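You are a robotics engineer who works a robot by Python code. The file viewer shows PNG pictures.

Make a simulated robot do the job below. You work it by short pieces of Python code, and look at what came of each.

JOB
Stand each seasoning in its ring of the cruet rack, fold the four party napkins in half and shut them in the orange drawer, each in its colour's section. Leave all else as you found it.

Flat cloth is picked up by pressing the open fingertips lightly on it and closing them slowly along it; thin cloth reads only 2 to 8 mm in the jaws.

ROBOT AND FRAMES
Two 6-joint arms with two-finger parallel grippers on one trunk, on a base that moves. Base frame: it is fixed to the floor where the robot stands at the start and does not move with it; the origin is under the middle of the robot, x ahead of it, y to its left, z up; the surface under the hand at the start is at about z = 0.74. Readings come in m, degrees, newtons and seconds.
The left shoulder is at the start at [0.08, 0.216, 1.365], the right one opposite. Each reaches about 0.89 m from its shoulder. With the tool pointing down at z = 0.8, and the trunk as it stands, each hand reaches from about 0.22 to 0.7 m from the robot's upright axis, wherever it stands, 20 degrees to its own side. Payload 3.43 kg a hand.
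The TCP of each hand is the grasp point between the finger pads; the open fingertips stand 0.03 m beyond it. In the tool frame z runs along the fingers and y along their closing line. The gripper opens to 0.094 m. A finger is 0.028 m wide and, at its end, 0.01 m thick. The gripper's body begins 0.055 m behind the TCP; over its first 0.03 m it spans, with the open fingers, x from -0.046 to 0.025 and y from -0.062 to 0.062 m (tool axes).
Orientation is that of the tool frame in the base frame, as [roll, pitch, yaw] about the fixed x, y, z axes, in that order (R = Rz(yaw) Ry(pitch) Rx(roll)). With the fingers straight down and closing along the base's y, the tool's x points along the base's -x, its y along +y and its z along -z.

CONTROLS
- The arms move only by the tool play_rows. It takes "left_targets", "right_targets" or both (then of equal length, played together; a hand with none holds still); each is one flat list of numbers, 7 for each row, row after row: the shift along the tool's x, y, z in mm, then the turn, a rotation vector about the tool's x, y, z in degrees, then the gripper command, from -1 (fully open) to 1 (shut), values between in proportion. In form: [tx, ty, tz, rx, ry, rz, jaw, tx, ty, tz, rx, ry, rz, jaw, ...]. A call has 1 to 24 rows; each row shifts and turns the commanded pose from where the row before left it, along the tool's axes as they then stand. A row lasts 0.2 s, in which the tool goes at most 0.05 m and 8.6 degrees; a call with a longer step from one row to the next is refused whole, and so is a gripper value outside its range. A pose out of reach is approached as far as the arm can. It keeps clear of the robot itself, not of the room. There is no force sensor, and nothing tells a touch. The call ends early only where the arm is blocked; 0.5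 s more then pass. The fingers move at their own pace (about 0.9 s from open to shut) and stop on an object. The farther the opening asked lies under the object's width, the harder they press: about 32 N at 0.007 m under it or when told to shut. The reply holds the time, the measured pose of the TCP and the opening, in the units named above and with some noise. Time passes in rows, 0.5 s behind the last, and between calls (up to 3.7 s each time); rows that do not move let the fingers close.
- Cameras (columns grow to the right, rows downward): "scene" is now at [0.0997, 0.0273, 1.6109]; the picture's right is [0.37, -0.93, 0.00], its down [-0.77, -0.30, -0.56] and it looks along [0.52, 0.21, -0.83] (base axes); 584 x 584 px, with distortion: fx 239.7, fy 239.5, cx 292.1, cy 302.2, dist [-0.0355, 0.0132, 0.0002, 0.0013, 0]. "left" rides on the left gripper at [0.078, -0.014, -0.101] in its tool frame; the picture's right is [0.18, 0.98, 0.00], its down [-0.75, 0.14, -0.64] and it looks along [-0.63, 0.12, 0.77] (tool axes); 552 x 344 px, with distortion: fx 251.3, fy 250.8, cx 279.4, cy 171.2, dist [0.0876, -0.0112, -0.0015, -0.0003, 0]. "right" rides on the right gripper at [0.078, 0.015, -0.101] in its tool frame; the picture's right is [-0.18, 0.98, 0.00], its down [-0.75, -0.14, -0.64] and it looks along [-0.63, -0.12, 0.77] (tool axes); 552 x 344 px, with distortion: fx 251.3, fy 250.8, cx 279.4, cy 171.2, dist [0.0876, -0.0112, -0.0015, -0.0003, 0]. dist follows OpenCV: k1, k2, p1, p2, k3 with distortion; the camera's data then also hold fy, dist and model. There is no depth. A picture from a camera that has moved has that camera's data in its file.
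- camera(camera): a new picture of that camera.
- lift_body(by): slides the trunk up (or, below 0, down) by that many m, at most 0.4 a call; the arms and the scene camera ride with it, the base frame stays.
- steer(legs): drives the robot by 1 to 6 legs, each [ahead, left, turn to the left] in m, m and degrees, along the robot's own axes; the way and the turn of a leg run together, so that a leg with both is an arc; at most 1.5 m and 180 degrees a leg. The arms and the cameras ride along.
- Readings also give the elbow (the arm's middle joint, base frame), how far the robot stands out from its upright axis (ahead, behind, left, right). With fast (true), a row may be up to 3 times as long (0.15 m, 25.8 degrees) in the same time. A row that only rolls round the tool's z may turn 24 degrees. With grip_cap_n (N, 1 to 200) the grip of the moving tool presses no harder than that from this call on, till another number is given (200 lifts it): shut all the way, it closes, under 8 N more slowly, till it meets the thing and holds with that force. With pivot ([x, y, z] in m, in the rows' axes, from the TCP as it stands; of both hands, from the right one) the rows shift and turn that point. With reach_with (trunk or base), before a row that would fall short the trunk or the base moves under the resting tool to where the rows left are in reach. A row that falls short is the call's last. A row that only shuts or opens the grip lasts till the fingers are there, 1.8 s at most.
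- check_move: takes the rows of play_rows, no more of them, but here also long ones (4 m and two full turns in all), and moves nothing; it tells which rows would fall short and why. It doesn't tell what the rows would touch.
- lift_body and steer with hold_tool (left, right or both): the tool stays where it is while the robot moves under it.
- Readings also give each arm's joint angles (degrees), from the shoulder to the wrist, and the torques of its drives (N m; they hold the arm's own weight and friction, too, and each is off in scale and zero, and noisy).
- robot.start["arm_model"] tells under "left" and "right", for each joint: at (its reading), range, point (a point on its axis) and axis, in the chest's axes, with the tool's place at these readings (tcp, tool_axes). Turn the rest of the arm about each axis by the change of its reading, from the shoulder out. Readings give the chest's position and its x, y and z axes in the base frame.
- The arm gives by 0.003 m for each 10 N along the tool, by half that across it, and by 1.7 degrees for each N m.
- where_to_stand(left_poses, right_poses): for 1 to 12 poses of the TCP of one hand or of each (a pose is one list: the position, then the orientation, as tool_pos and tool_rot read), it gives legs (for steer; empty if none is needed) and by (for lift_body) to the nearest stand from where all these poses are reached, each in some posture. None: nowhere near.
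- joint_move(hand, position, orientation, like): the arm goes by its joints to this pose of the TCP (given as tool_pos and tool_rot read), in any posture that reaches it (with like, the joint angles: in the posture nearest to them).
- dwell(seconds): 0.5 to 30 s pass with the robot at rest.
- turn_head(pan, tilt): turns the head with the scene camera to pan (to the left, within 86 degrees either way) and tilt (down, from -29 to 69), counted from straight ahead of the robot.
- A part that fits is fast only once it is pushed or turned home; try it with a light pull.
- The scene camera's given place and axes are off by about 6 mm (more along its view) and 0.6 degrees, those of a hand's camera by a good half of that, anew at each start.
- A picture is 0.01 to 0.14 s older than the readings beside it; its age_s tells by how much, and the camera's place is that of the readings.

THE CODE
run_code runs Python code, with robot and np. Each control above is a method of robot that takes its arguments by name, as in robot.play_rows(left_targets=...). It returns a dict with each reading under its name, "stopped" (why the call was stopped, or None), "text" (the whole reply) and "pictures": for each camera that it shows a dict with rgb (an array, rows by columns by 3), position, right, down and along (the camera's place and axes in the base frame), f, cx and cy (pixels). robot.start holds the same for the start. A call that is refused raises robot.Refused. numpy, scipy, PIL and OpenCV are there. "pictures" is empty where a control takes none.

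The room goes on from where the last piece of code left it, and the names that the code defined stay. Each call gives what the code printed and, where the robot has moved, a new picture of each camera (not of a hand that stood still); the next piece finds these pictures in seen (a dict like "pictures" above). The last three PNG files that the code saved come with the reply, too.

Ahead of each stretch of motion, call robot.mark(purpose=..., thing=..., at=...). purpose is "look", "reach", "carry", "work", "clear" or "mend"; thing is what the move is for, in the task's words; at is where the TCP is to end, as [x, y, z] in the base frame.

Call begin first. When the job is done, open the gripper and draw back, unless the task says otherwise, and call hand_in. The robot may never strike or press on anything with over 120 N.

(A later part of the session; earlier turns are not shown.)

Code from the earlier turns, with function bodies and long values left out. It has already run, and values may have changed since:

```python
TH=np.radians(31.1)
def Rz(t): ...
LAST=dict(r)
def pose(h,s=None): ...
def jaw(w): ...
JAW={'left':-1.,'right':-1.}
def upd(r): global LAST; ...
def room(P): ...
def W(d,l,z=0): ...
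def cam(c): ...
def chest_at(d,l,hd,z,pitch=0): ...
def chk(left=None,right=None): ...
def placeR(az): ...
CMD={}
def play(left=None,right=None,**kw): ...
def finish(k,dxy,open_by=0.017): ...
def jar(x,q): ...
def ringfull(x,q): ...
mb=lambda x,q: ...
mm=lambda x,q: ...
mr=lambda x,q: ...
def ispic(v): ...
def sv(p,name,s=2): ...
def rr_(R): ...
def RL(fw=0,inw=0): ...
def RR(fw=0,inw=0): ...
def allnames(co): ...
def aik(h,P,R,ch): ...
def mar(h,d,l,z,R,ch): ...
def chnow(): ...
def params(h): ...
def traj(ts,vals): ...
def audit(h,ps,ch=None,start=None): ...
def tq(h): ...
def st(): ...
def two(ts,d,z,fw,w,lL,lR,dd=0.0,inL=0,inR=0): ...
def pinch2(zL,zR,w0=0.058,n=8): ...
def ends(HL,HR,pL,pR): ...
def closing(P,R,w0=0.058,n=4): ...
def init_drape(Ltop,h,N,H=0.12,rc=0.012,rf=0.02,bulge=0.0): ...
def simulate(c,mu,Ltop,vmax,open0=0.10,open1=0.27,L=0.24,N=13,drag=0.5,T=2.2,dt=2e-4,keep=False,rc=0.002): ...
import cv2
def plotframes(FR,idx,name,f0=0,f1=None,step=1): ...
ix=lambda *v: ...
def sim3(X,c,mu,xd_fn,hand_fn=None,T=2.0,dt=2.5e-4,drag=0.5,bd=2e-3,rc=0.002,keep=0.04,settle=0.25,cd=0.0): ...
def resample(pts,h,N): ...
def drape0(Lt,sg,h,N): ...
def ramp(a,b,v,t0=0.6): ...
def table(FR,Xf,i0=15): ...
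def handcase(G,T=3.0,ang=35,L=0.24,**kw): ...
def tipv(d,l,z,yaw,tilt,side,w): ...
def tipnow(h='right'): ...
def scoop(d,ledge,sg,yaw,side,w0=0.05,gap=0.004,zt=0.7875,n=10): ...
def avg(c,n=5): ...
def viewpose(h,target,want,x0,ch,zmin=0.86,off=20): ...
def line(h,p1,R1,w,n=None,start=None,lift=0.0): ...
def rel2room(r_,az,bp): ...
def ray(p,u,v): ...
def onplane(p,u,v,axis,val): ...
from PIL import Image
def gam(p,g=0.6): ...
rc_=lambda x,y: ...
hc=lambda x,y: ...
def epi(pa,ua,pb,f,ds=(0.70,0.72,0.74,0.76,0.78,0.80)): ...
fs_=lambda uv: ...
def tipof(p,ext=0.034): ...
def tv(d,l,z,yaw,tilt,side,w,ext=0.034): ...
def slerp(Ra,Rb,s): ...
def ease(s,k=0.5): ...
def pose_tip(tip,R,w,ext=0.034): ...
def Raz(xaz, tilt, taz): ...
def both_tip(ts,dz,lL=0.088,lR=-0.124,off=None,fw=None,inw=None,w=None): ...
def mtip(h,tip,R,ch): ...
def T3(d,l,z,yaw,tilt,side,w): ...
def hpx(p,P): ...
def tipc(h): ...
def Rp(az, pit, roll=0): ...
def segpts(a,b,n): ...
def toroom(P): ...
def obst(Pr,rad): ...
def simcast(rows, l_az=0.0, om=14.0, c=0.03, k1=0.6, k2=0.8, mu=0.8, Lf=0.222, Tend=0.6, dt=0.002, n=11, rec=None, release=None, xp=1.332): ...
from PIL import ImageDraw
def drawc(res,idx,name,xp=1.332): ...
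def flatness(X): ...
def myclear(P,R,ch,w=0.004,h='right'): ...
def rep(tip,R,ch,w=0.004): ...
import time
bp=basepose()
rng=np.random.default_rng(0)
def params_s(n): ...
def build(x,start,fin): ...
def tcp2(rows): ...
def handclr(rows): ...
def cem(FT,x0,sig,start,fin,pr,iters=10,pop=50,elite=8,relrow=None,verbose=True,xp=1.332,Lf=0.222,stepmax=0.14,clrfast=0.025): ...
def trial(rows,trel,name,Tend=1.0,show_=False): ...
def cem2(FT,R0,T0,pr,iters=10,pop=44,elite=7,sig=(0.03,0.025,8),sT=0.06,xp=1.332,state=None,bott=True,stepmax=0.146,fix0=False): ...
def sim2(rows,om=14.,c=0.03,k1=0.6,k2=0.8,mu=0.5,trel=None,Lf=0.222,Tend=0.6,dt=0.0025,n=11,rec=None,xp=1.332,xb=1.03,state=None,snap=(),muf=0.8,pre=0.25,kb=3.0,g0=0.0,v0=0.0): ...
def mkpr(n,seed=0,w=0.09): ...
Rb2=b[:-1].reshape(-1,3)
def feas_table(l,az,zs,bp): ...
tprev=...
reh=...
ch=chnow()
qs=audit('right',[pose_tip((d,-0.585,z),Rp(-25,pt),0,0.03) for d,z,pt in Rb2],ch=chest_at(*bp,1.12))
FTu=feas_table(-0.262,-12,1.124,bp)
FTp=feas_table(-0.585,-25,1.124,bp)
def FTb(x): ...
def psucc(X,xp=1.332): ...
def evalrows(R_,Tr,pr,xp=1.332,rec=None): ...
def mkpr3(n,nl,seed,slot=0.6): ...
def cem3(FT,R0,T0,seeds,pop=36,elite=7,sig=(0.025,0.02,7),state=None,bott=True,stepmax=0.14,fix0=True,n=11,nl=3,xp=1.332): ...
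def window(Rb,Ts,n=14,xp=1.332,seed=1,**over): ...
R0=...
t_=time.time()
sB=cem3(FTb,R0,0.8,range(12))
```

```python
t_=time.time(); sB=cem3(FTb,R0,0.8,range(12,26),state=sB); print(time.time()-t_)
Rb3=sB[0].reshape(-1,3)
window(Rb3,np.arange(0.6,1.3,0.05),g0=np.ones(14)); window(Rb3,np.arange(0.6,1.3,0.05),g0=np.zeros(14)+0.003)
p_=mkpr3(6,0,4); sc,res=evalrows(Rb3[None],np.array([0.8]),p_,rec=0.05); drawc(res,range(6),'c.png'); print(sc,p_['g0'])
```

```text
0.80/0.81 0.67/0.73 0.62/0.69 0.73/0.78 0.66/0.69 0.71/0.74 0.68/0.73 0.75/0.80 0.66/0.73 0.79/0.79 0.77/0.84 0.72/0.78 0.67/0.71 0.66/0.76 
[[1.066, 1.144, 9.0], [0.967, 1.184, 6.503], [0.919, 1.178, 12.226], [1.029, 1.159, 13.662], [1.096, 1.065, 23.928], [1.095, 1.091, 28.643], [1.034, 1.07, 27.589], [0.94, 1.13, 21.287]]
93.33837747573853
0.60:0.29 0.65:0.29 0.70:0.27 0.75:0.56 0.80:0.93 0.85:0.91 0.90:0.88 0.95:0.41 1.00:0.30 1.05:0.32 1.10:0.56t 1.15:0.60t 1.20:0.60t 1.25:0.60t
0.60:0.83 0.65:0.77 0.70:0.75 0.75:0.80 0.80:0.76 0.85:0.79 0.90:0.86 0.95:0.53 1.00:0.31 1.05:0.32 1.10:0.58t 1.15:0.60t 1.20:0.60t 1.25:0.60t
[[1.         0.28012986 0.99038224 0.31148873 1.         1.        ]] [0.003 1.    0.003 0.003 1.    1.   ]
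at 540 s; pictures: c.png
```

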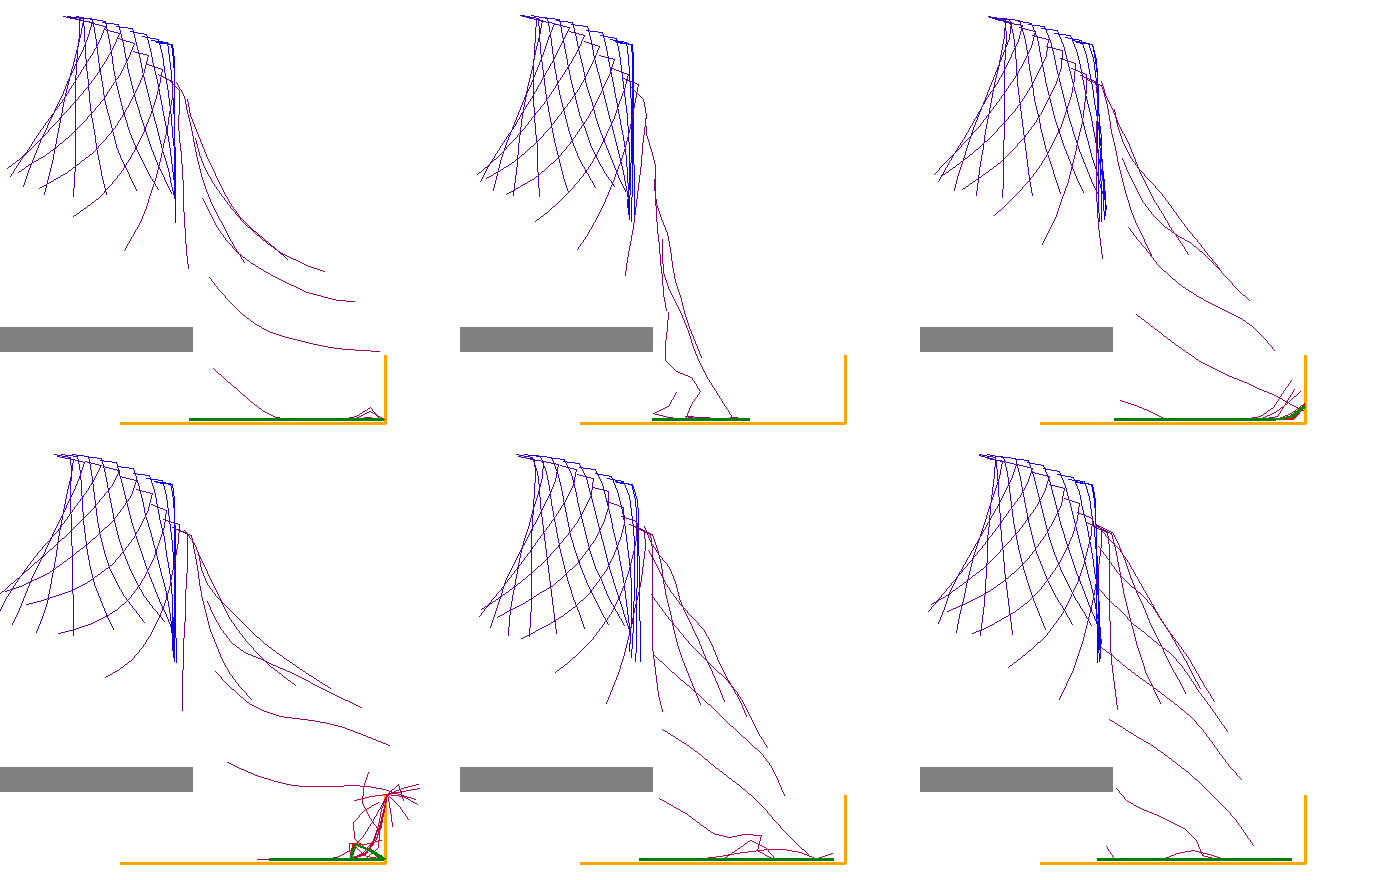

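```python
SRC3=r'''
import scipy.sparse as sp
NX,NY=13,7; LX,LY=0.25,0.118
def mesh3(diag=0):
    u=np.array([(i*LX/(NX-1),j*LY/(NY-1)) for i in range(NX) for j in range(NY)]); I=lambda i,j:i*NY+j; T=[]
    for i in range(NX-1):
        for j in range(NY-1):
            if diag==0 or (diag==2 and (i+j)%2): T+=[(I(i,j),I(i+1,j),I(i+1,j+1)),(I(i,j),I(i+1,j+1),I(i,j+1))]
            else: T+=[(I(i,j),I(i+1,j),I(i,j+1)),(I(i+1,j),I(i+1,j+1),I(i,j+1))]
    ed={}
    for t in T:
        for a in range(3): ed.setdefault(tuple(sorted((t[a],t[(a+1)%3]))),[]).append(t[(a+2)%3])
    E=np.array(list(ed)); L0=np.linalg.norm(u[E[:,0]]-u[E[:,1]],axis=1); N=len(u); A=LX*LY/len(T); m=np.zeros(N)
    for t in T: m[list(t)]+=A/3
    m=np.maximum(m,0.45*m.max()); Q=np.zeros((N,N))
    def cot(a,b,c):
        x=u[b]-u[a]; y=u[c]-u[a]; return (x@y)/abs(x[0]*y[1]-x[1]*y[0])
    for (a,b),o in ed.items():
        if len(o)==2:
            c01,c02,c03,c04=cot(a,b,o[0]),cot(a,b,o[1]),cot(b,a,o[0]),cot(b,a,o[1]); K=np.array([c03+c04,c01+c02,-c01-c03,-c02-c04]); ix=[a,b,o[0],o[1]]
            Q[np.ix_(ix,ix)]+=np.outer(K,K)/(2*A)
    Qf=np.zeros((N,N))
    for i in range(1,NX-1):
        ix=[I(i-1,NY-1),I(i,NY-1),I(i+1,NY-1)]; K=np.array([1,-2,1.]); Qf[np.ix_(ix,ix)]+=np.outer(K,K)/(LX/(NX-1))**3*0.02
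    D=np.zeros((len(E),N)); D[np.arange(len(E)),E[:,0]]=-1; D[np.arange(len(E)),E[:,1]]=1
    return dict(u=u,T=np.array(T),E=E,L0=L0,m=m,Q=Q,Qf=Qf,D=sp.csr_matrix(D.astype(np.float32)),Dt=sp.csr_matrix(D.T.astype(np.float32)))
def Rroom(az,pit,roll=0): return Rz(-TH)@Rp(az,pit,roll)
def sim3(M,poses,grip,c,mu,trel=None,tube=1.0,om=14.,k1=0.6,k2=0.8,Tend=0.8,dt=0.0007,pre=1.2,lc=-0.598,xp=1.332,xb=1.03,rec=None,snap=(),state=None,muf=0.8,ks=4.5e5,floor=None):
    """poses (P,K,6): tip d,l,z,az,pitch,roll. grip (P,3): material x,y of the fingertip and the angle (deg) of the tool axis from the strip's axis. y=0 open side, y=LY fold side."""
    poses=np.asarray(poses,float); Pn,K1,_=poses.shape; f4=np.float32; A=lambda v:np.broadcast_to(np.asarray(v,float),(Pn,)).astype(f4).copy()
    c,mu,om,k1,k2,tube=map(A,(c,mu,om,k1,k2,tube)); trel=A(99 if trel is None else trel); grip=np.broadcast_to(np.asarray(grip,float),(Pn,3))
    u=M['u']; N=len(u); m=M['m']; mi=(m.max()/m).astype(f4)[:,None,None]; Qb=(M['Q']*9.81/m.max()).astype(f4); Qf=(M['Qf']*9.81/m.max()).astype(f4); c3=(c**3)[None,:,None]; L0=M['L0'].astype(f4)[:,None]; D,Dt=M['D'],M['Dt']
    ga=np.radians(grip[:,2]); rel=u[:,None,:]-grip[None,:,:2]; sa=rel[...,0]*np.cos(ga)+rel[...,1]*np.sin(ga); sl=-rel[...,0]*np.sin(ga)+rel[...,1]*np.cos(ga)
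    pin=(sa<0.004)&(sa>-0.05)&(np.abs(sl)<0.0205); loc=np.stack([-sl,0*sa,sa],2)
    def frames(y):
        az,pt,ro=np.radians(y[:,3:6].T); z=np.stack([np.cos(pt)*np.cos(az),np.cos(pt)*np.sin(az),-np.sin(pt)],1); x0=np.stack([np.sin(az),-np.cos(az),0*az],1); y0=np.cross(z,x0)
        x=x0*np.cos(ro)[:,None]+y0*np.sin(ro)[:,None]; return np.stack([x,np.cross(z,x),z],2)
    y=poses[:,0].copy(); yd=np.zeros_like(y)
    if state is None:
        y0=y.copy(); y0[:,4]=90; X=(y[None,:,:3]+np.einsum('pij,npj->npi',frames(y0),loc)).astype(f4)
    else: X=state.copy(); pre=0
    V=np.zeros_like(X); T=(K1-1)*0.2+Tend; out=[]; snaps={}; sub=4; nrm=np.zeros_like(X); Xg=X.reshape(NX,NY,Pn,3); pinf=pin[...,None]
    for it in range(int((T+pre)/dt)):
        t=it*dt-pre
        if it%sub==0:
            h=dt*sub
            if t<0: yy=y.copy(); yy[:,4]=90+(y[:,4]-90)*min(1,(t+pre)/(0.4*pre))
            else:
                s=min(t/0.2,K1-1-1e-9); k=int(s); ref=poses[:,k]+(poses[:,k+1]-poses[:,k])*(s-k); yd+=h*(om[:,None]**2*(ref-y)-2*om[:,None]*yd); y+=h*yd; yy=y
            Rm=frames(yy); tgt=(yy[None,:,:3]+np.einsum('pij,npj->npi',Rm,loc)).astype(f4); Vp=(tgt-X)/f4(h); held=(t<=trel); hp=pinf&held[None,:,None]
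            Xg=X.reshape(NX,NY,Pn,3); nrm=np.cross(np.gradient(Xg,axis=0),np.gradient(Xg,axis=1)).reshape(N,Pn,3); nrm/=np.sqrt((nrm*nrm).sum(2,keepdims=True))+1e-9
            vn=(V*nrm).sum(2,keepdims=True); Fx=-(k1[None,:,None]+(9 if t<0 else 0))*V-k2[None,:,None]*np.abs(vn)*vn*nrm; Fx[...,2]-=9.81
            Fx-=mi*((Qb@V.reshape(N,-1)).reshape(N,Pn,3)*c3*f4(0.004))
            anyfree=(~held).any()
            if anyfree:
                rl=np.einsum('pji,npj->npi',Rm,X-yy[None,:,:3]); gap=np.minimum(np.maximum(t-trel,0)*0.05,0.045)[None]+0.002
                act=pin&(~held)[None]&(rl[...,2]<0.002)&(np.abs(rl[...,0])<0.022)&(np.abs(rl[...,1])<gap+0.006); pen=np.where(act,np.clip(rl[...,1],-gap,gap)-rl[...,1],0)
                vr=V-yd[None,:,:3]; vy=(vr*Rm[None,:,:,1]).sum(2); dvn=np.where(pen*vy<0,-vy,0)+pen/h*0.3; vt=vr-vy[...,None]*Rm[None,:,:,1]; nv=np.sqrt((vt*vt).sum(2))+1e-6
                V+=(dvn[...,None]*Rm[None,:,:,1]-vt*np.minimum(1,muf*np.abs(dvn)/nv)[...,None]).astype(f4)
        Xf=X.reshape(N,-1); Ev=(D@Xf).reshape(-1,Pn,3); Ln=np.sqrt((Ev*Ev).sum(2)); U=Ev/Ln[...,None]; dv=((D@V.reshape(N,-1)).reshape(-1,Pn,3)*U).sum(2)
        fe=U*(f4(ks*0.5)*(Ln-L0)+f4(40.)*dv)[...,None]; F=-(Dt@fe.reshape(len(L0),-1)).reshape(N,Pn,3)-((Qb@Xf).reshape(N,Pn,3)+(Qf@Xf).reshape(N,Pn,3)*tube[None,:,None])*c3
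        V+=f4(dt)*(F*mi+Fx); V=np.where(hp,Vp,V); Xn=X+f4(dt)*V
        if Xn[...,2].min()<0.8:
            d_,l_,z_=Xn[...,0],Xn[...,1],Xn[...,2]; zf=np.full(z_.shape,0.675 if floor is None else floor,f4)
            if floor is None:
                zo=X[...,2]; zf[(d_<1.09)&(zo>0.788)]=0.793; zf[(d_>xp)&(d_<xp+0.022)&(zo>0.753)]=0.757
                zf[(np.abs(l_-lc-0.09)<0.011)&(zo>0.712)&(zo<0.75)]=0.715; zf[(np.abs(l_-lc+0.09)<0.011)&(zo>0.712)&(zo<0.75)]=0.715
            pen=np.maximum(zf-z_,0); dx=(Xn-X)[...,:2]; nd=np.sqrt((dx*dx).sum(2))+1e-9; Xn[...,:2]-=dx*np.minimum(1,np.where(zf>0.78,0.25,mu[None])*pen/nd)[...,None]; Xn[...,2]+=pen
            if floor is None:
                lo=z_<0.712; ins=np.abs(X[...,1]-lc)<0.086
                Xn[...,1]=np.where(lo&ins,np.clip(l_,lc-0.085,lc+0.085),l_)
                Xn[...,0]=np.where((z_<0.753)&(X[...,0]<xp),np.clip(Xn[...,0],xb,xp-0.002),Xn[...,0])
                Xn[...,0]=np.where((z_<0.788)&(z_>0.758)&(X[...,0]>1.091),np.maximum(Xn[...,0],1.092),Xn[...,0])
            V=(Xn-X)/f4(dt)
        X=Xn
        if rec is not None and t>=0 and it%int(rec/dt)==0: out.append((t,X.copy()))
        for ts in snap:
            if ts not in snaps and t>=ts: snaps[ts]=X.copy()
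    return dict(X=X,frames=out,snaps=snaps,y=y)
def metr(M,X):
    o=[]
    for p in range(X.shape[1]):
        x=X[:,p]; im=np.zeros((250,250),np.uint8); q=np.round((x[:,:2]-x[:,:2].mean(0))/0.0016+125).astype(np.int32)
        for t in M['T']: cv2.fillConvexPoly(im,q[t],1)
        g=x.reshape(NX,NY,3); o.append((im.sum()*0.0016**2/(LX*LY)/1.02,np.linalg.norm(g[0,0]-g[-1,0])/LX,np.linalg.norm(g[0,-1]-g[-1,-1])/LX,x[:,2].max()-0.675,x[:,0].min(),x[:,0].max(),x[:,1].mean()))
    return np.array(o)
def draw3(M,Xs,name,lc=-0.598,xp=1.332,cols=4,lab=None):
    ims=[]; s=700
    for n_,x in enumerate(Xs):
        im=Image.new('RGB',(345,420),'white'); dr=ImageDraw.Draw(im)
        top=lambda p:((p[0]-0.93)*s,(lc+0.15-p[1])*s); side=lambda p:((p[0]-0.93)*s,415-(p[2]-0.665)*s)
        dr.rectangle([top((1.03,lc+0.09)),top((xp,lc-0.09))],outline='orange'); dr.line([top((1.09,lc+0.14)),top((1.09,lc-0.14))],fill='gray')
        dr.rectangle([side((0.93,0,0.79)),side((1.09,0,0.76))],fill='gray'); dr.line([side((1.03,0,0.73)),side((1.03,0,0.671)),side((xp,0,0.671)),side((xp,0,0.755))],fill='orange')
        T=M['T']; nz=np.cross(x[T[:,1]]-x[T[:,0]],x[T[:,2]]-x[T[:,0]]); nz/=np.linalg.norm(nz,axis=1,keepdims=True)+1e-12
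        for f,key,ax in ((top,x[T][:,:,2].mean(1)-1e-4*M['u'][T][:,:,0].mean(1),2),(side,-x[T][:,:,1].mean(1),1)):
            for k in np.argsort(key):
                b=0.55+0.45*abs(nz[k,ax]); col=(150,90,220) if nz[k,2]>0 else (230,90,90)
                if M['u'][T[k]][:,1].mean()<0.02: col=(215,215,190)
                dr.polygon([f(p) for p in x[T[k]]],fill=tuple(int(v*b) for v in col),outline=(90,90,90))
        if lab: dr.text((3,3),lab[n_],fill='black')
        ims.append(im)
    Wd_=Image.new('RGB',(345*min(cols,len(ims)),420*((len(ims)+cols-1)//cols)),'white')
    for j,im in enumerate(ims): Wd_.paste(im,(345*(j%cols),420*(j//cols)))
    Wd_.save(name)
'''
exec(SRC3); M0=mesh3(0); M1=mesh3(1); M2=mesh3(2)
# effective stiffness of the mesh for pure bending along its length and across
for M in (M0,M2):
    for a in (0,45,90,135):
        s_=M['u']@np.array([np.cos(np.radians(a)),np.sin(np.radians(a))]); w=0.5*s_**2; print(a,round(w@M['Q']@w/(LX*LY),2),end='; ')
    print()
H3=np.array([[0.98,-0.236,1.091,-12,20,0],[1.115,-0.25,1.07,-12,17,0],[1.222,-0.26,0.985,-12,12,0],[1.215,-0.26,0.86,-12,19,0]]+[[1.21,-0.26,0.85,-12,21,0]]*4+[[1.2,-0.262,0.83,-12,27,0],[1.187,-0.264,0.81,-12,34,0],[1.172,-0.265,0.793,-12,41,0],[1.16,-0.265,0.781,-12,47,0]])
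cs=np.array([0.016,0.02,0.025,0.03]); t_=time.time()
o=sim3(M0,np.tile(H3,(4,1,1)),(0.025,0.05,0),cs,0.4,trel=3.0,lc=-0.238,Tend=1.7,snap=(0,1.35,2.95)); print(time.time()-t_)
draw3(M0,[o['snaps'][t][:,p] for t in (1.35,2.95) for p in range(4)]+[o['X'][:,p] for p in range(4)],'c.png',lc=-0.238); print(np.round(metr(M0,o['X']),3))
```

```text
0 0.92; 45 2.75; 90 0.83; 135 1.0; 
0 0.92; 45 1.44; 90 0.83; 135 1.44; 
6.095293283462524
[[ 0.652  0.383  0.817  0.04   1.096  1.291 -0.261]
 [ 0.5    0.404  0.389  0.04   1.133  1.273 -0.261]
 [ 0.733  0.489  0.486  0.     1.108  1.296 -0.225]
 [ 0.162  0.108  0.326  0.051  1.123  1.231 -0.197]]
at 540 s; pictures: c.png
```

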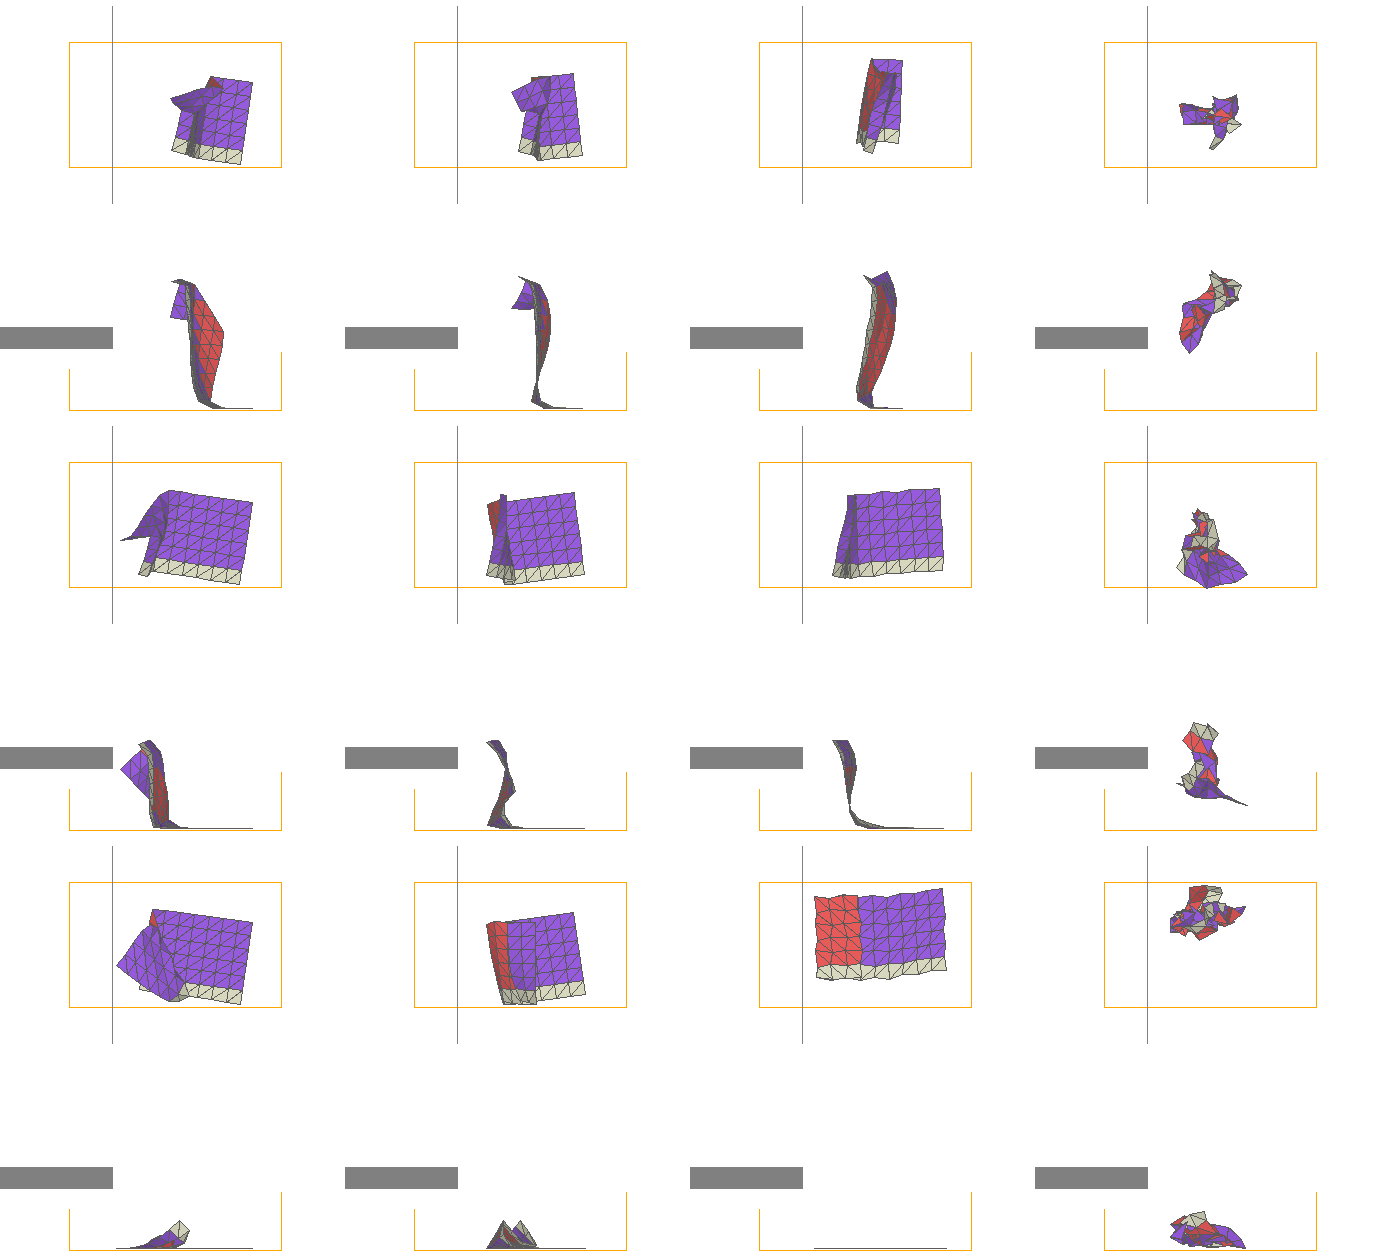

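```python
SRC3=SRC3.replace("c3*f4(0.004))","c3*f4(0.0006))"); exec(SRC3)
def flatstate(M,Pn,d0,l0,z=0.675):
    X=np.zeros((len(M['u']),Pn,3),np.float32); X[...,0]=M['u'][:,:1]+np.asarray(d0); X[...,1]=M['u'][:,1:]+np.asarray(l0); X[...,2]=z; return X
cases=[]
for name,g in [('mid',(0.025,0.059,0)),('cornerR',(0.022,0.012,0)),('cornerR45',(0.02,0.02,45)),('edgeR',(0.052,0.022,90)),('cornerL',(0.022,0.106,0))]:
    for roll in (0,45,-45):
        cases.append((name,g,roll))
cs=[(0.018,0.4),(0.022,0.6),(0.026,0.4)]
P_=[];G_=[];C_=[];MU=[];D0=[];L0_=[]
for name,g,roll in cases:
    for c,mu in cs:
        a=np.array([1.0+g[0],-0.658+g[1],0.675,g[2],0,0]); side=np.sign(0.059-g[1])*0.0
        b=np.array([1.085,-0.598-0.35*(0.059-g[1]),0.81,-25,25,roll]); e=b.copy(); e[0]=1.06
        P_.append([a+(b-a)*s for s in (0,0.25,0.5,0.75,1)]+[e]); G_.append(g); C_.append(c); MU.append(mu)
t_=time.time(); o=sim3(M2,np.array(P_),np.array(G_),C_,MU,trel=1.6,Tend=1.5,floor=0.675,state=flatstate(M2,len(P_),1.0,-0.658),snap=(1.55,)); print(time.time()-t_)
mt=metr(M2,o['X'])
for i,(name,g,roll) in enumerate(cases): print('%-10s %4d'%(name,roll),'area',np.round(mt[3*i:3*i+3,0],2),'open',np.round(mt[3*i:3*i+3,1],2),'fold',np.round(mt[3*i:3*i+3,2],2),'h',np.round(mt[3*i:3*i+3,3],3))
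ix=[1,10,19,28]; draw3(M2,[o['snaps'][1.55][:,p] for p in ix]+[o['X'][:,p] for p in ix],'c.png')
```

```text
11.15609359741211
mid           0 area [0.67 0.59 0.67] open [0.67 0.5  0.33] fold [0.67 0.5  0.33] h [0. 0. 0.]
mid          45 area [1.01 0.84 0.75] open [1.   0.67 0.5 ] fold [1.   0.67 0.5 ] h [0. 0. 0.]
mid         -45 area [0.67 0.58 0.59] open [0.67 0.17 0.17] fold [0.67 0.17 0.17] h [0. 0. 0.]
cornerR       0 area [1.   0.83 1.  ] open [1.   0.67 1.  ] fold [1.   0.67 1.  ] h [0. 0. 0.]
cornerR      45 area [1.   1.01 0.75] open [1.  1.  0.5] fold [1.  1.  0.5] h [0. 0. 0.]
cornerR     -45 area [0.61 0.67 1.  ] open [0.19 0.33 1.  ] fold [0.29 0.33 1.  ] h [0.022 0.    0.   ]
cornerR45     0 area [0.8  0.83 0.83] open [0.56 0.67 0.67] fold [0.95 0.67 0.67] h [0.028 0.    0.   ]
cornerR45    45 area [1.   1.   0.83] open [1.   1.   0.67] fold [1.   1.   0.67] h [0. 0. 0.]
cornerR45   -45 area [0.61 0.75 0.58] open [0.79 0.62 0.17] fold [0.56 0.95 0.17] h [0.031 0.032 0.   ]
edgeR         0 area [0.42 0.39 0.67] open [0.33 0.34 0.67] fold [0.33 0.36 0.67] h [0.    0.027 0.   ]
edgeR        45 area [0.45 0.67 1.  ] open [0.22 0.33 1.  ] fold [0.34 0.33 1.  ] h [0.03 0.   0.  ]
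edgeR       -45 area [0.39 0.47 0.59] open [0.15 0.09 0.17] fold [0.16 0.19 0.17] h [0.021 0.018 0.   ]
cornerL       0 area [0.78 0.91 0.84] open [0.93 0.84 0.67] fold [0.52 0.94 0.67] h [0.028 0.021 0.   ]
cornerL      45 area [1.   0.92 1.  ] open [1.   0.83 1.  ] fold [1.   0.83 1.  ] h [0. 0. 0.]
cornerL     -45 area [1.   1.   0.75] open [1.  1.  0.5] fold [1.  1.  0.5] h [0. 0. 0.]
at 540 s; pictures: c.png
```

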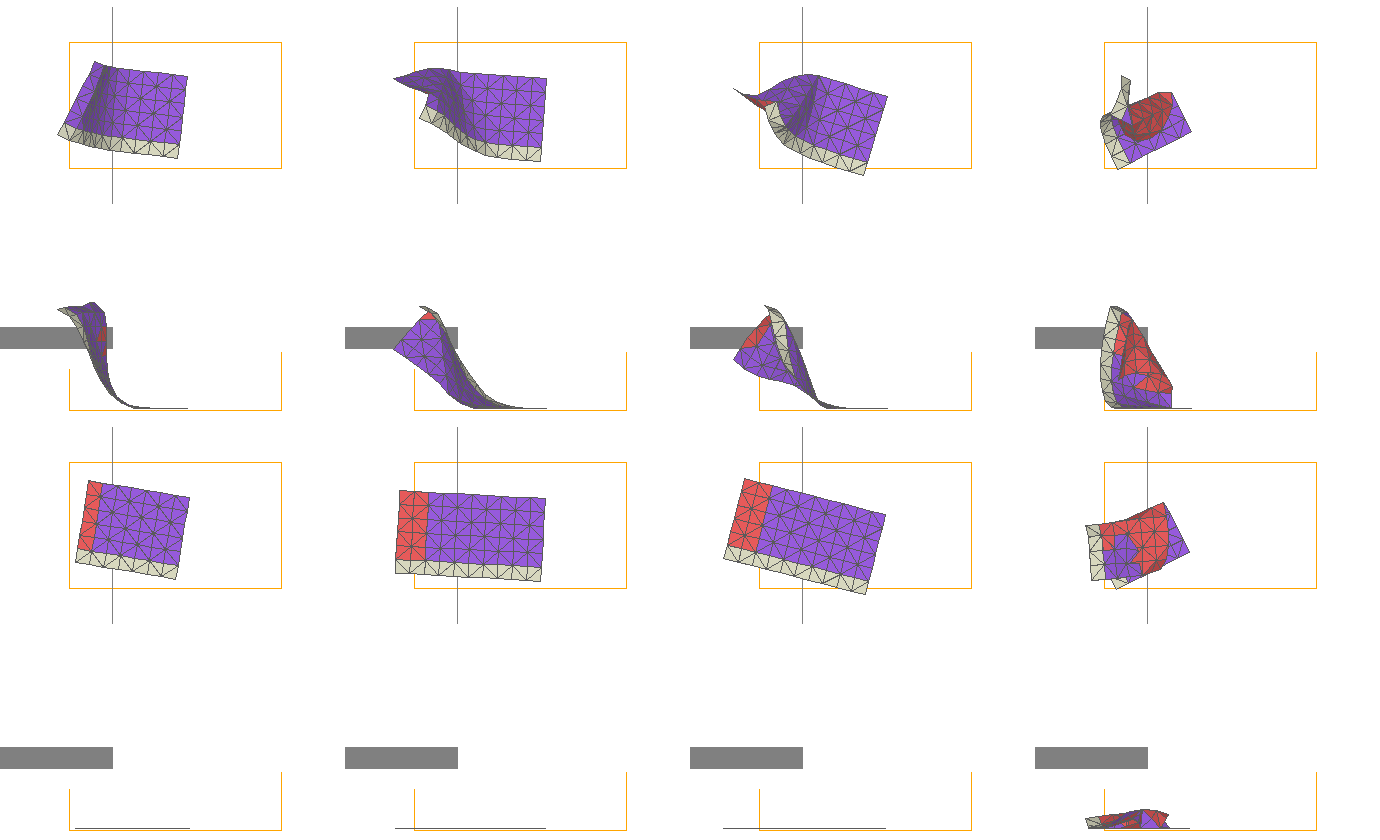

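```python
import os; print(os.cpu_count())
for l in (-0.55,-0.575):
  for zs in (1.08,):
    ch=chest_at(*bp,zs)
    for z,pt,ro in [(1.0,10,0),(0.92,12,0),(0.85,18,0),(0.83,22,0),(0.815,28,0),(0.80,34,0),(0.815,22,-70),(0.80,28,-70),(0.815,28,40)]:
        az=np.degrees(np.arctan2(l+0.146,1.12-0.3875)); R=Rp(az,pt,ro); dm=None
        for d in np.arange(1.2,1.0,-0.002):
            q,m=aik('right',W(d,l,z)-0.03*R[:,2],R,ch)
            if np.delete(m,2).min()>1.0: dm=d; break
        print(l,zs,(z,pt,ro),'dmax',dm and round(dm,3),rep((dm,l,z),R,ch) if dm else '')
```

```text
2
-0.55 1.08 (1.0, 10, 0) dmax 1.164 m  1.1 arm 0.091 purple hand 0.117 orange q [ 66.  63.   0.  49.  -3. -33. -87.]
-0.55 1.08 (0.92, 12, 0) dmax 1.152 m  1.4 arm 0.055 teal hand 0.047 orange q [ 66.  57.   0.  50.  -2. -29. -88.]
-0.55 1.08 (0.85, 18, 0) dmax 1.134 m  1.3 arm 0.013 teal hand 0.011 rack q [ 67.  53.   0.  50.  -0. -30. -89.]
-0.55 1.08 (0.83, 22, 0) dmax 1.126 m  1.4 arm 0.008 teal hand 0.001 rack q [ 67.  52.   0.  50.   0. -34. -90.]
-0.55 1.08 (0.815, 28, 0) dmax 1.116 m  1.5 arm 0.008 teal hand 0.000 rack q [ 68.  53.   0.  50.   1. -41. -91.]
-0.55 1.08 (0.8, 34, 0) dmax 1.104 m  1.1 arm 0.006 teal hand 0.000 orange q [ 68.  54.   0.  49.   1. -47. -91.]
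-0.55 1.08 (0.815, 22, -70) dmax 1.122 m  1.1 arm -0.003 teal hand 0.000 table q [  68.   51.    0.   49.    0.  -33. -160.]
-0.55 1.08 (0.8, 28, -70) dmax 1.112 m  1.3 arm -0.003 teal hand 0.000 table q [  68.   52.    0.   50.    1.  -39. -161.]
-0.55 1.08 (0.815, 28, 40) dmax 1.116 m  1.5 arm 0.008 teal hand 0.000 table q [ 68.  53.   0.  50.   1. -41. -51.]
-0.575 1.08 (1.0, 10, 0) dmax 1.15 m  1.3 arm 0.075 purple hand 0.113 orange q [ 68.  63.   0.  50.  -2. -33. -88.]
-0.575 1.08 (0.92, 12, 0) dmax 1.138 m  1.5 arm 0.046 teal hand 0.038 orange q [ 68.  57.   0.  50.  -1. -29. -89.]
-0.575 1.08 (0.85, 18, 0) dmax 1.12 m  1.2 arm -0.000 teal hand 0.000 orange q [ 69.  53.   0.  49.   1. -30. -91.]
-0.575 1.08 (0.83, 22, 0) dmax 1.112 m  1.2 arm -0.007 teal hand 0.000 orange q [ 69.  52.   0.  50.   1. -34. -91.]
-0.575 1.08 (0.815, 28, 0) dmax 1.102 m  1.2 arm -0.006 teal hand 0.000 orange q [ 70.  53.   0.  50.   2. -41. -92.]
-0.575 1.08 (0.8, 34, 0) dmax 1.088 m  1.6 arm -0.007 teal hand 0.000 rack q [ 71.  53.   0.  50.   2. -47. -92.]
-0.575 1.08 (0.815, 22, -70) dmax 1.106 m  1.8 arm -0.021 teal hand 0.000 table q [  70.   51.    0.   50.    2.  -33. -162.]
-0.575 1.08 (0.8, 28, -70) dmax 1.096 m  1.8 arm -0.021 teal hand 0.000 table q [  70.   51.    0.   50.    2.  -40. -162.]
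-0.575 1.08 (0.815, 28, 40) dmax 1.102 m  1.2 arm -0.006 teal hand 0.000 orange q [ 70.  53.   0.  50.   2. -41. -52.]
at 540 s; pictures: none, as the robot has not moved
```

```python
def mkpr3(n,nl,seed,slot=0.5):
    p=mkpr(n+nl,seed); g=np.random.default_rng(seed+100)
    p['dl']=np.r_[np.linspace(-0.1,0.11,n),np.linspace(0.14,0.3,nl)]; p['g0']=np.where(g.permutation(np.linspace(0,1,n+nl))<slot,0.003,1.0)
    w=np.r_[np.linspace(1.25,0.75,n),np.full(nl,0.5)]; p['wt']=w/w.sum(); return p
R0=Rb3.copy(); R0[1]=[0.955,1.18,6]; R0[2]=[0.935,1.178,10]; R0[3]=[1.05,1.15,14]
t_=time.time(); sC=cem3(FTb,R0[:7],0.8,range(30,45),sig=(0.015,0.015,5),n=13,nl=1); print(time.time()-t_)
```

```text
0.72/0.77 0.75/0.81 0.82/0.89 0.59/0.74 0.57/0.62 0.82/0.89 0.70/0.74 0.68/0.80 0.85/0.85 0.66/0.80 0.65/0.82 0.64/0.67 0.61/0.67 0.76/0.82 0.77/0.85 
[[1.066, 1.144, 9.0], [0.965, 1.199, 7.209], [0.911, 1.176, 9.781], [1.027, 1.16, 11.738], [1.09, 1.071, 19.601], [1.094, 1.093, 29.471], [1.046, 1.035, 28.482]]
86.85890531539917
at 540 s; pictures: none, as the robot has not moved
```

```python
t_=time.time(); sC=cem3(FTb,R0[:7],0.8,range(45,59),state=sC,n=13,nl=1); print(time.time()-t_)
Rb4=sC[0].reshape(-1,3)
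window(Rb4,np.arange(0.6,1.2,0.04),n=20,g0=np.ones(20)); window(Rb4,np.arange(0.6,1.2,0.04),n=20,g0=np.zeros(20)+0.003)
p_=mkpr3(6,0,7); sc,res=evalrows(Rb4[None],np.array([0.8]),p_,rec=0.05); drawc(res,range(6),'c.png'); print(sc,p_['g0'])
```

```text
0.76/0.82 0.81/0.86 0.82/0.86 0.71/0.73 0.76/0.78 0.77/0.83 0.87/0.94 0.72/0.76 0.84/0.85 0.67/0.71 0.81/0.84 0.71/0.75 0.70/0.78 0.72/0.76 
[[1.066, 1.144, 9.0], [0.967, 1.203, 6.856], [0.92, 1.172, 9.217], [1.024, 1.156, 8.093], [1.091, 1.078, 21.64], [1.089, 1.094, 31.373], [1.06, 1.033, 28.284]]
73.971923828125
0.60:0.30 0.64:0.28 0.68:0.28 0.72:0.36 0.76:0.68 0.80:0.84 0.84:0.86 0.88:0.88 0.92:0.71 0.96:0.41 1.00:0.31 1.04:0.30 1.08:0.31 1.12:0.40 1.16:0.60t
0.60:0.74 0.64:0.73 0.68:0.80 0.72:0.80 0.76:0.88 0.80:0.81 0.84:0.76 0.88:0.86 0.92:0.82 0.96:0.56 1.00:0.33 1.04:0.34 1.08:0.36 1.12:0.43 1.16:0.58t
[[0.25       0.33778105 0.62545441 1.         1.         1.        ]] [1.    0.003 1.    0.003 0.003 1.   ]
at 540 s; pictures: c.png
```

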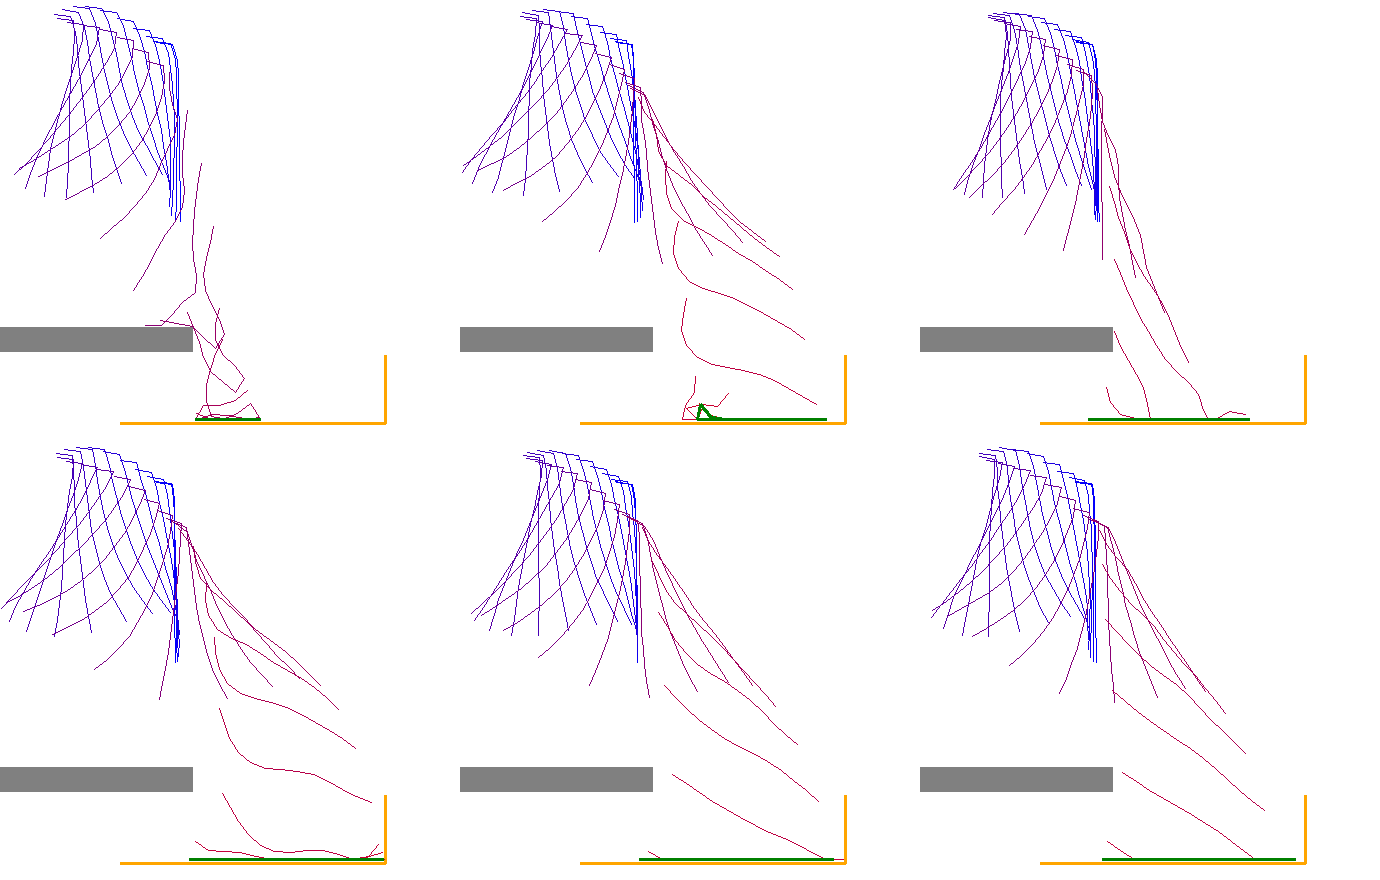

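```python
CMD.clear()
TH4=[(0.967,1.20,7),(0.92,1.172,9),(1.024,1.156,9),(1.091,1.078,21)]
reh=[pose_tip((d,-0.262,z),Rp(-12,pt),0,0.03) for d,z,pt in TH4]
qs=audit('right',reh); print(np.round(qs)); c_=chk(right=reh); print(c_)
if 'every row' in c_:
    robot.mark(purpose='look',thing='swing of the purple napkin',at=[float(x) for x in reh[-1][0]])
    t0=upd(robot.dwell(seconds=0.5))['t']; SN=[(None,cam('right'),cam('scene'))]
    r=play(right=reh,fast=True); SN.append((r['t']-t0,cam('right'),cam('scene'))); print(r['bad'],round(r['t']-t0,2),tipnow('right'),st())
    for i in range(5):
        r=upd(robot.dwell(seconds=0.5)); SN.append((r['t']-t0,cam('right'),cam('scene')))
    im=Image.new('RGB',(552*2,344*4))
    for i,(t,a,b) in enumerate(SN): im.paste(Image.fromarray(a['rgb']).rotate(180),(552*(i%2),344*(i//2)))
    im.save('r.png'); im=Image.new('RGB',(360*4,440*2))
    for i,(t,a,b) in enumerate(SN): im.paste(Image.fromarray(b['rgb']).crop((280,190,370,300)).resize((360,440),Image.BICUBIC),(360*(i%4),440*(i//4)))
    im.save('s.png'); print([(t and round(t,2),a.get('age_s'),b.get('age_s')) for t,a,b in SN])
```

```text
right 4 rows; step 0.115 m 12.0 deg; margin (10.4, 'q4', 1) end q [ 47.  48.   0. 100.  -3. -80. -88.]
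[[  50.   49.    0.  127.   -0.  -93.  -90.]
 [  52.   44.    0.  137.    1. -100.  -90.]
 [  48.   46.    0.  117.   -2.  -82.  -89.]
 [  47.   48.    0.  100.   -3.  -80.  -88.]]
every row is in reach
False 1.9 [ 1.0915 -0.2605  1.0783] l z 0.8059 w 0.0397 tq [6.92 5.97 0.78] | r z 1.0889 w 0.0064 tq [22.51  4.85  1.33]
[(None, 0.035, 0.042), (1.9, 0.047, 0.041), (2.5, 0.031, 0.025), (3.0, 0.025, 0.052), (3.6, 0.029, 0.046), (4.2, 0.036, 0.04), (4.7, 0.04, 0.024)]
at 545 s; pictures: scene, right, r.png, s.png
```

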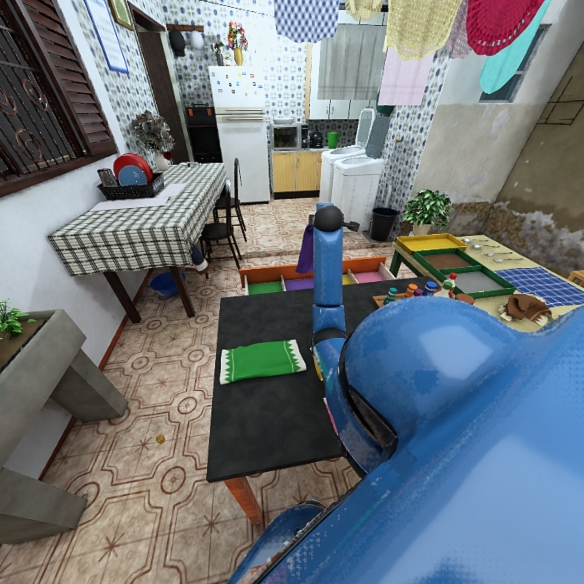

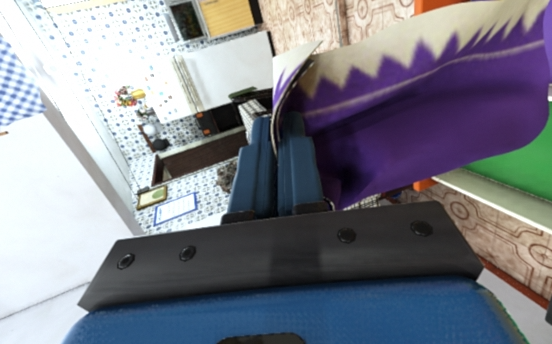

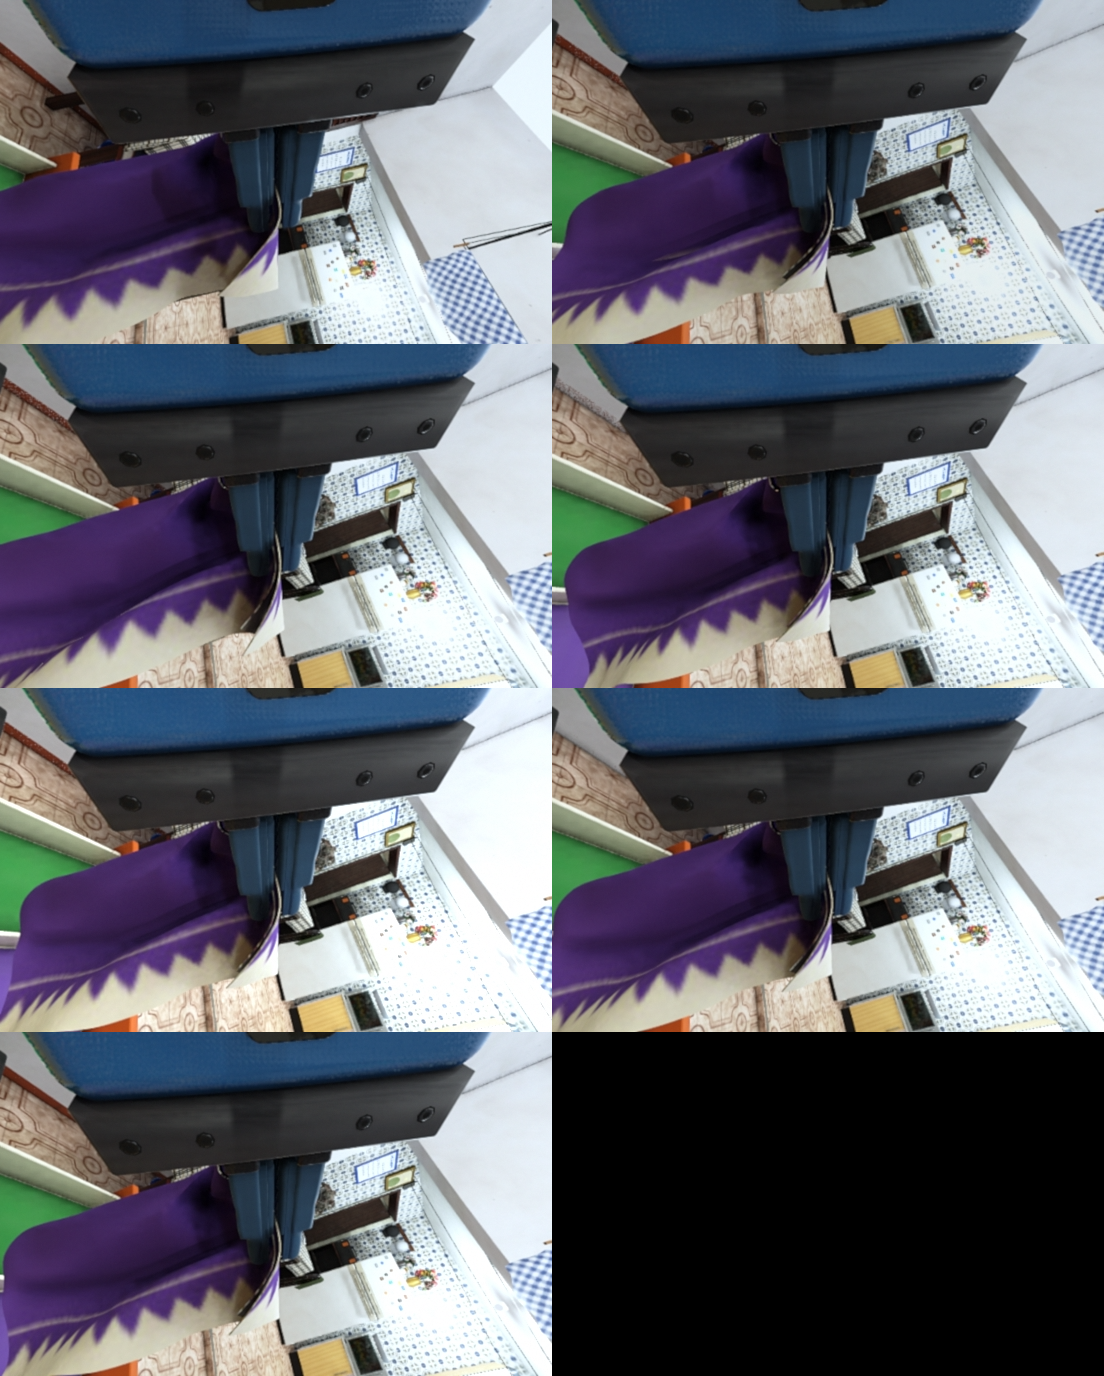

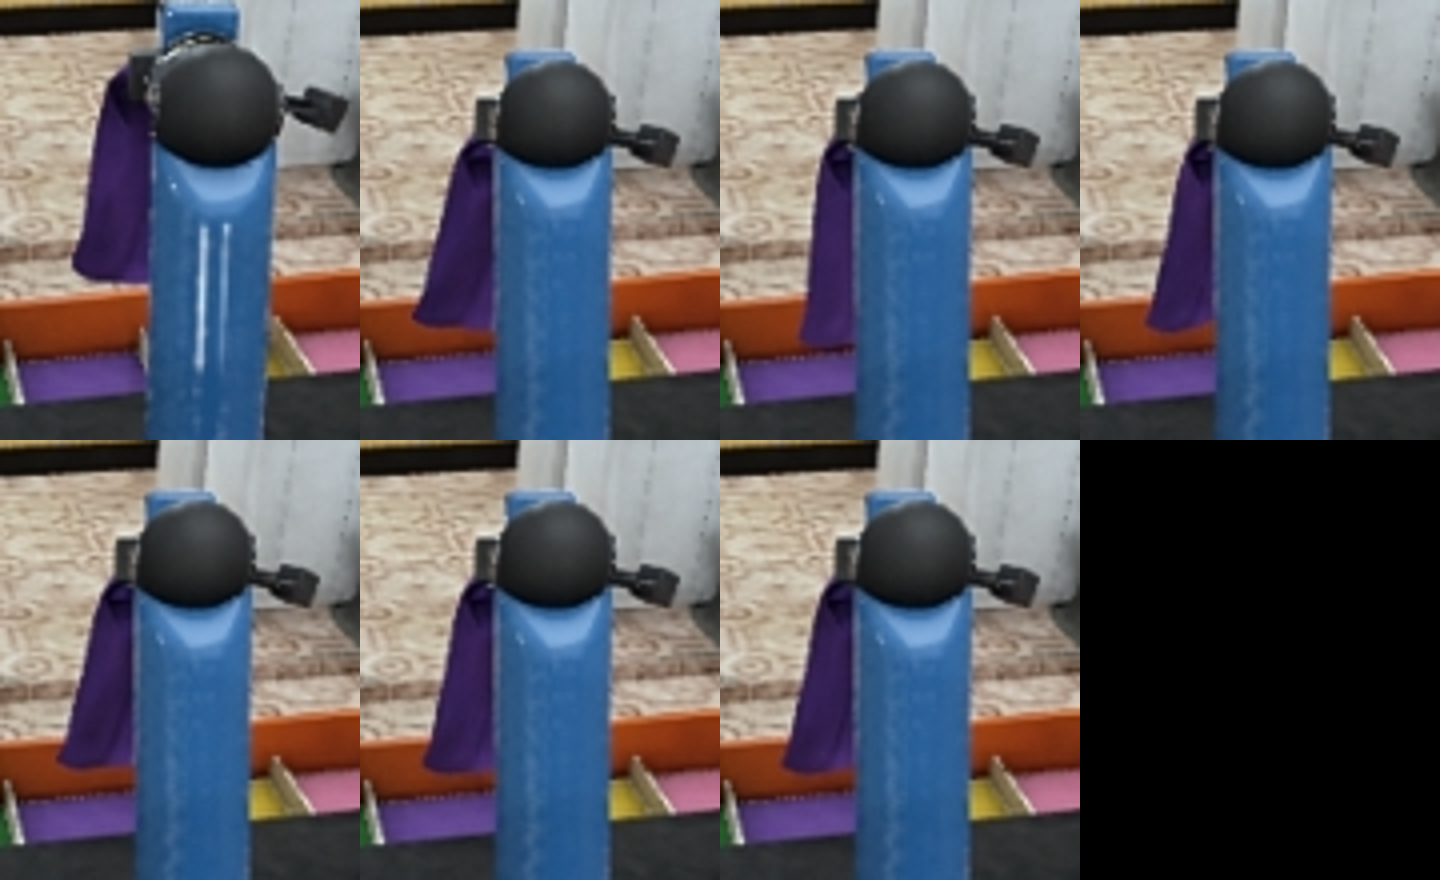

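```python
a=np.array([1.091,1.078,21]); b=np.array([1.066,1.144,9])
ps=[pose_tip((v[0],-0.262,v[1]),Rp(-12,v[2]),0,0.03) for v in (a+(b-a)*s for s in (0.25,0.7,1.0))]
robot.mark(purpose='carry',thing='purple napkin',at=[float(x) for x in ps[-1][0]])
t0=upd(robot.dwell(seconds=0.5))['t']; r=play(right=ps,fast=True); print(r['bad'],round(r['t']-t0,2),tipnow('right'),st()); print(r['text'][:200])
```

```text
False 0.9 [ 1.0631 -0.2608  1.1448] l z 0.8058 w 0.0397 tq [6.68 6.15 0.76] | r z 1.1493 w 0.0064 tq [20.81  4.03  1.5 ]
t: 546.7
left_tool_pos: [0.0731, 0.5939, 0.8058]
left_tool_rot: [-140.9, -12.1, -17.8]
left_gripper_width: 0.0397
left_joint angles: [21.0, -5.9, 0.0, 141.4, 20.8, -99.2, 86.2]
left_joint torques: [-0
at 547 s; pictures: scene, right
```

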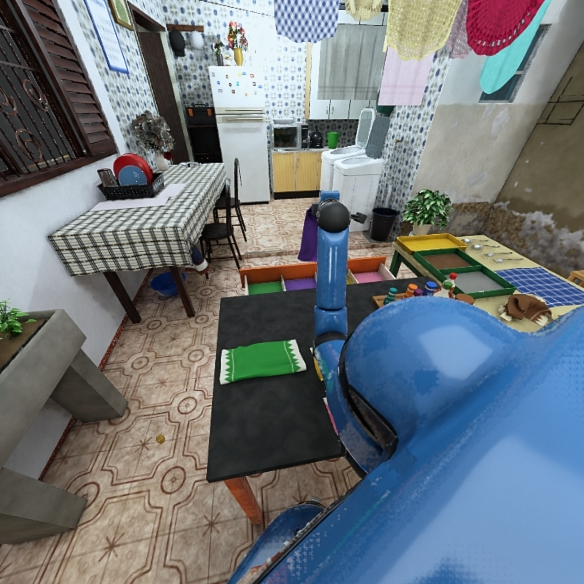

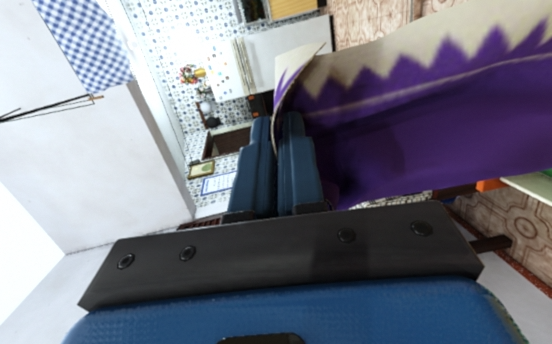

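```python
CMD.pop('left',None); pl,Rl=pose('left'); jl=JAW['left']; ch=chnow(); sh=np.array(LAST['chest position'])+ch[1]@np.array([0.08,0.216,0])
u=pl-sh; u[2]=0; u/=np.linalg.norm(u); print(room(pl),room(pl+0.13*u))
ps=[(pl+0.13*u,Rl,jl),(pl,Rl,jl)]+[(pl,Rl,jl)]*3
print(np.round(audit('left',ps)[:2]),LAST['left_joint angles'])
robot.mark(purpose='look',thing='timing of the swing for the purple napkin',at=[float(x) for x in pl])
t0=upd(robot.dwell(seconds=0.5))['t']; r=play(left=ps,fast=True); print(r['bad'],round(r['t']-t0,2),np.round((pose('left')[0]-pl)*1000,1))
```

```text
[0.3694 0.4708 0.8058] [0.4565 0.5672 0.8058]
left 5 rows; step 0.130 m 0.0 deg; margin (5.5, 'q4', 1) end q [ 21.  -6.   0. 141.  21. -99.  86.]
[[ 17.  12.   0. 119.  18. -94.  88.]
 [ 21.  -6.   0. 141.  21. -99.  86.]] [21.0, -5.9, 0.0, 141.4, 20.8, -99.2, 86.2]
False 1.6 [ 2.4  1.9 -1.5]
at 549 s; pictures: scene
```

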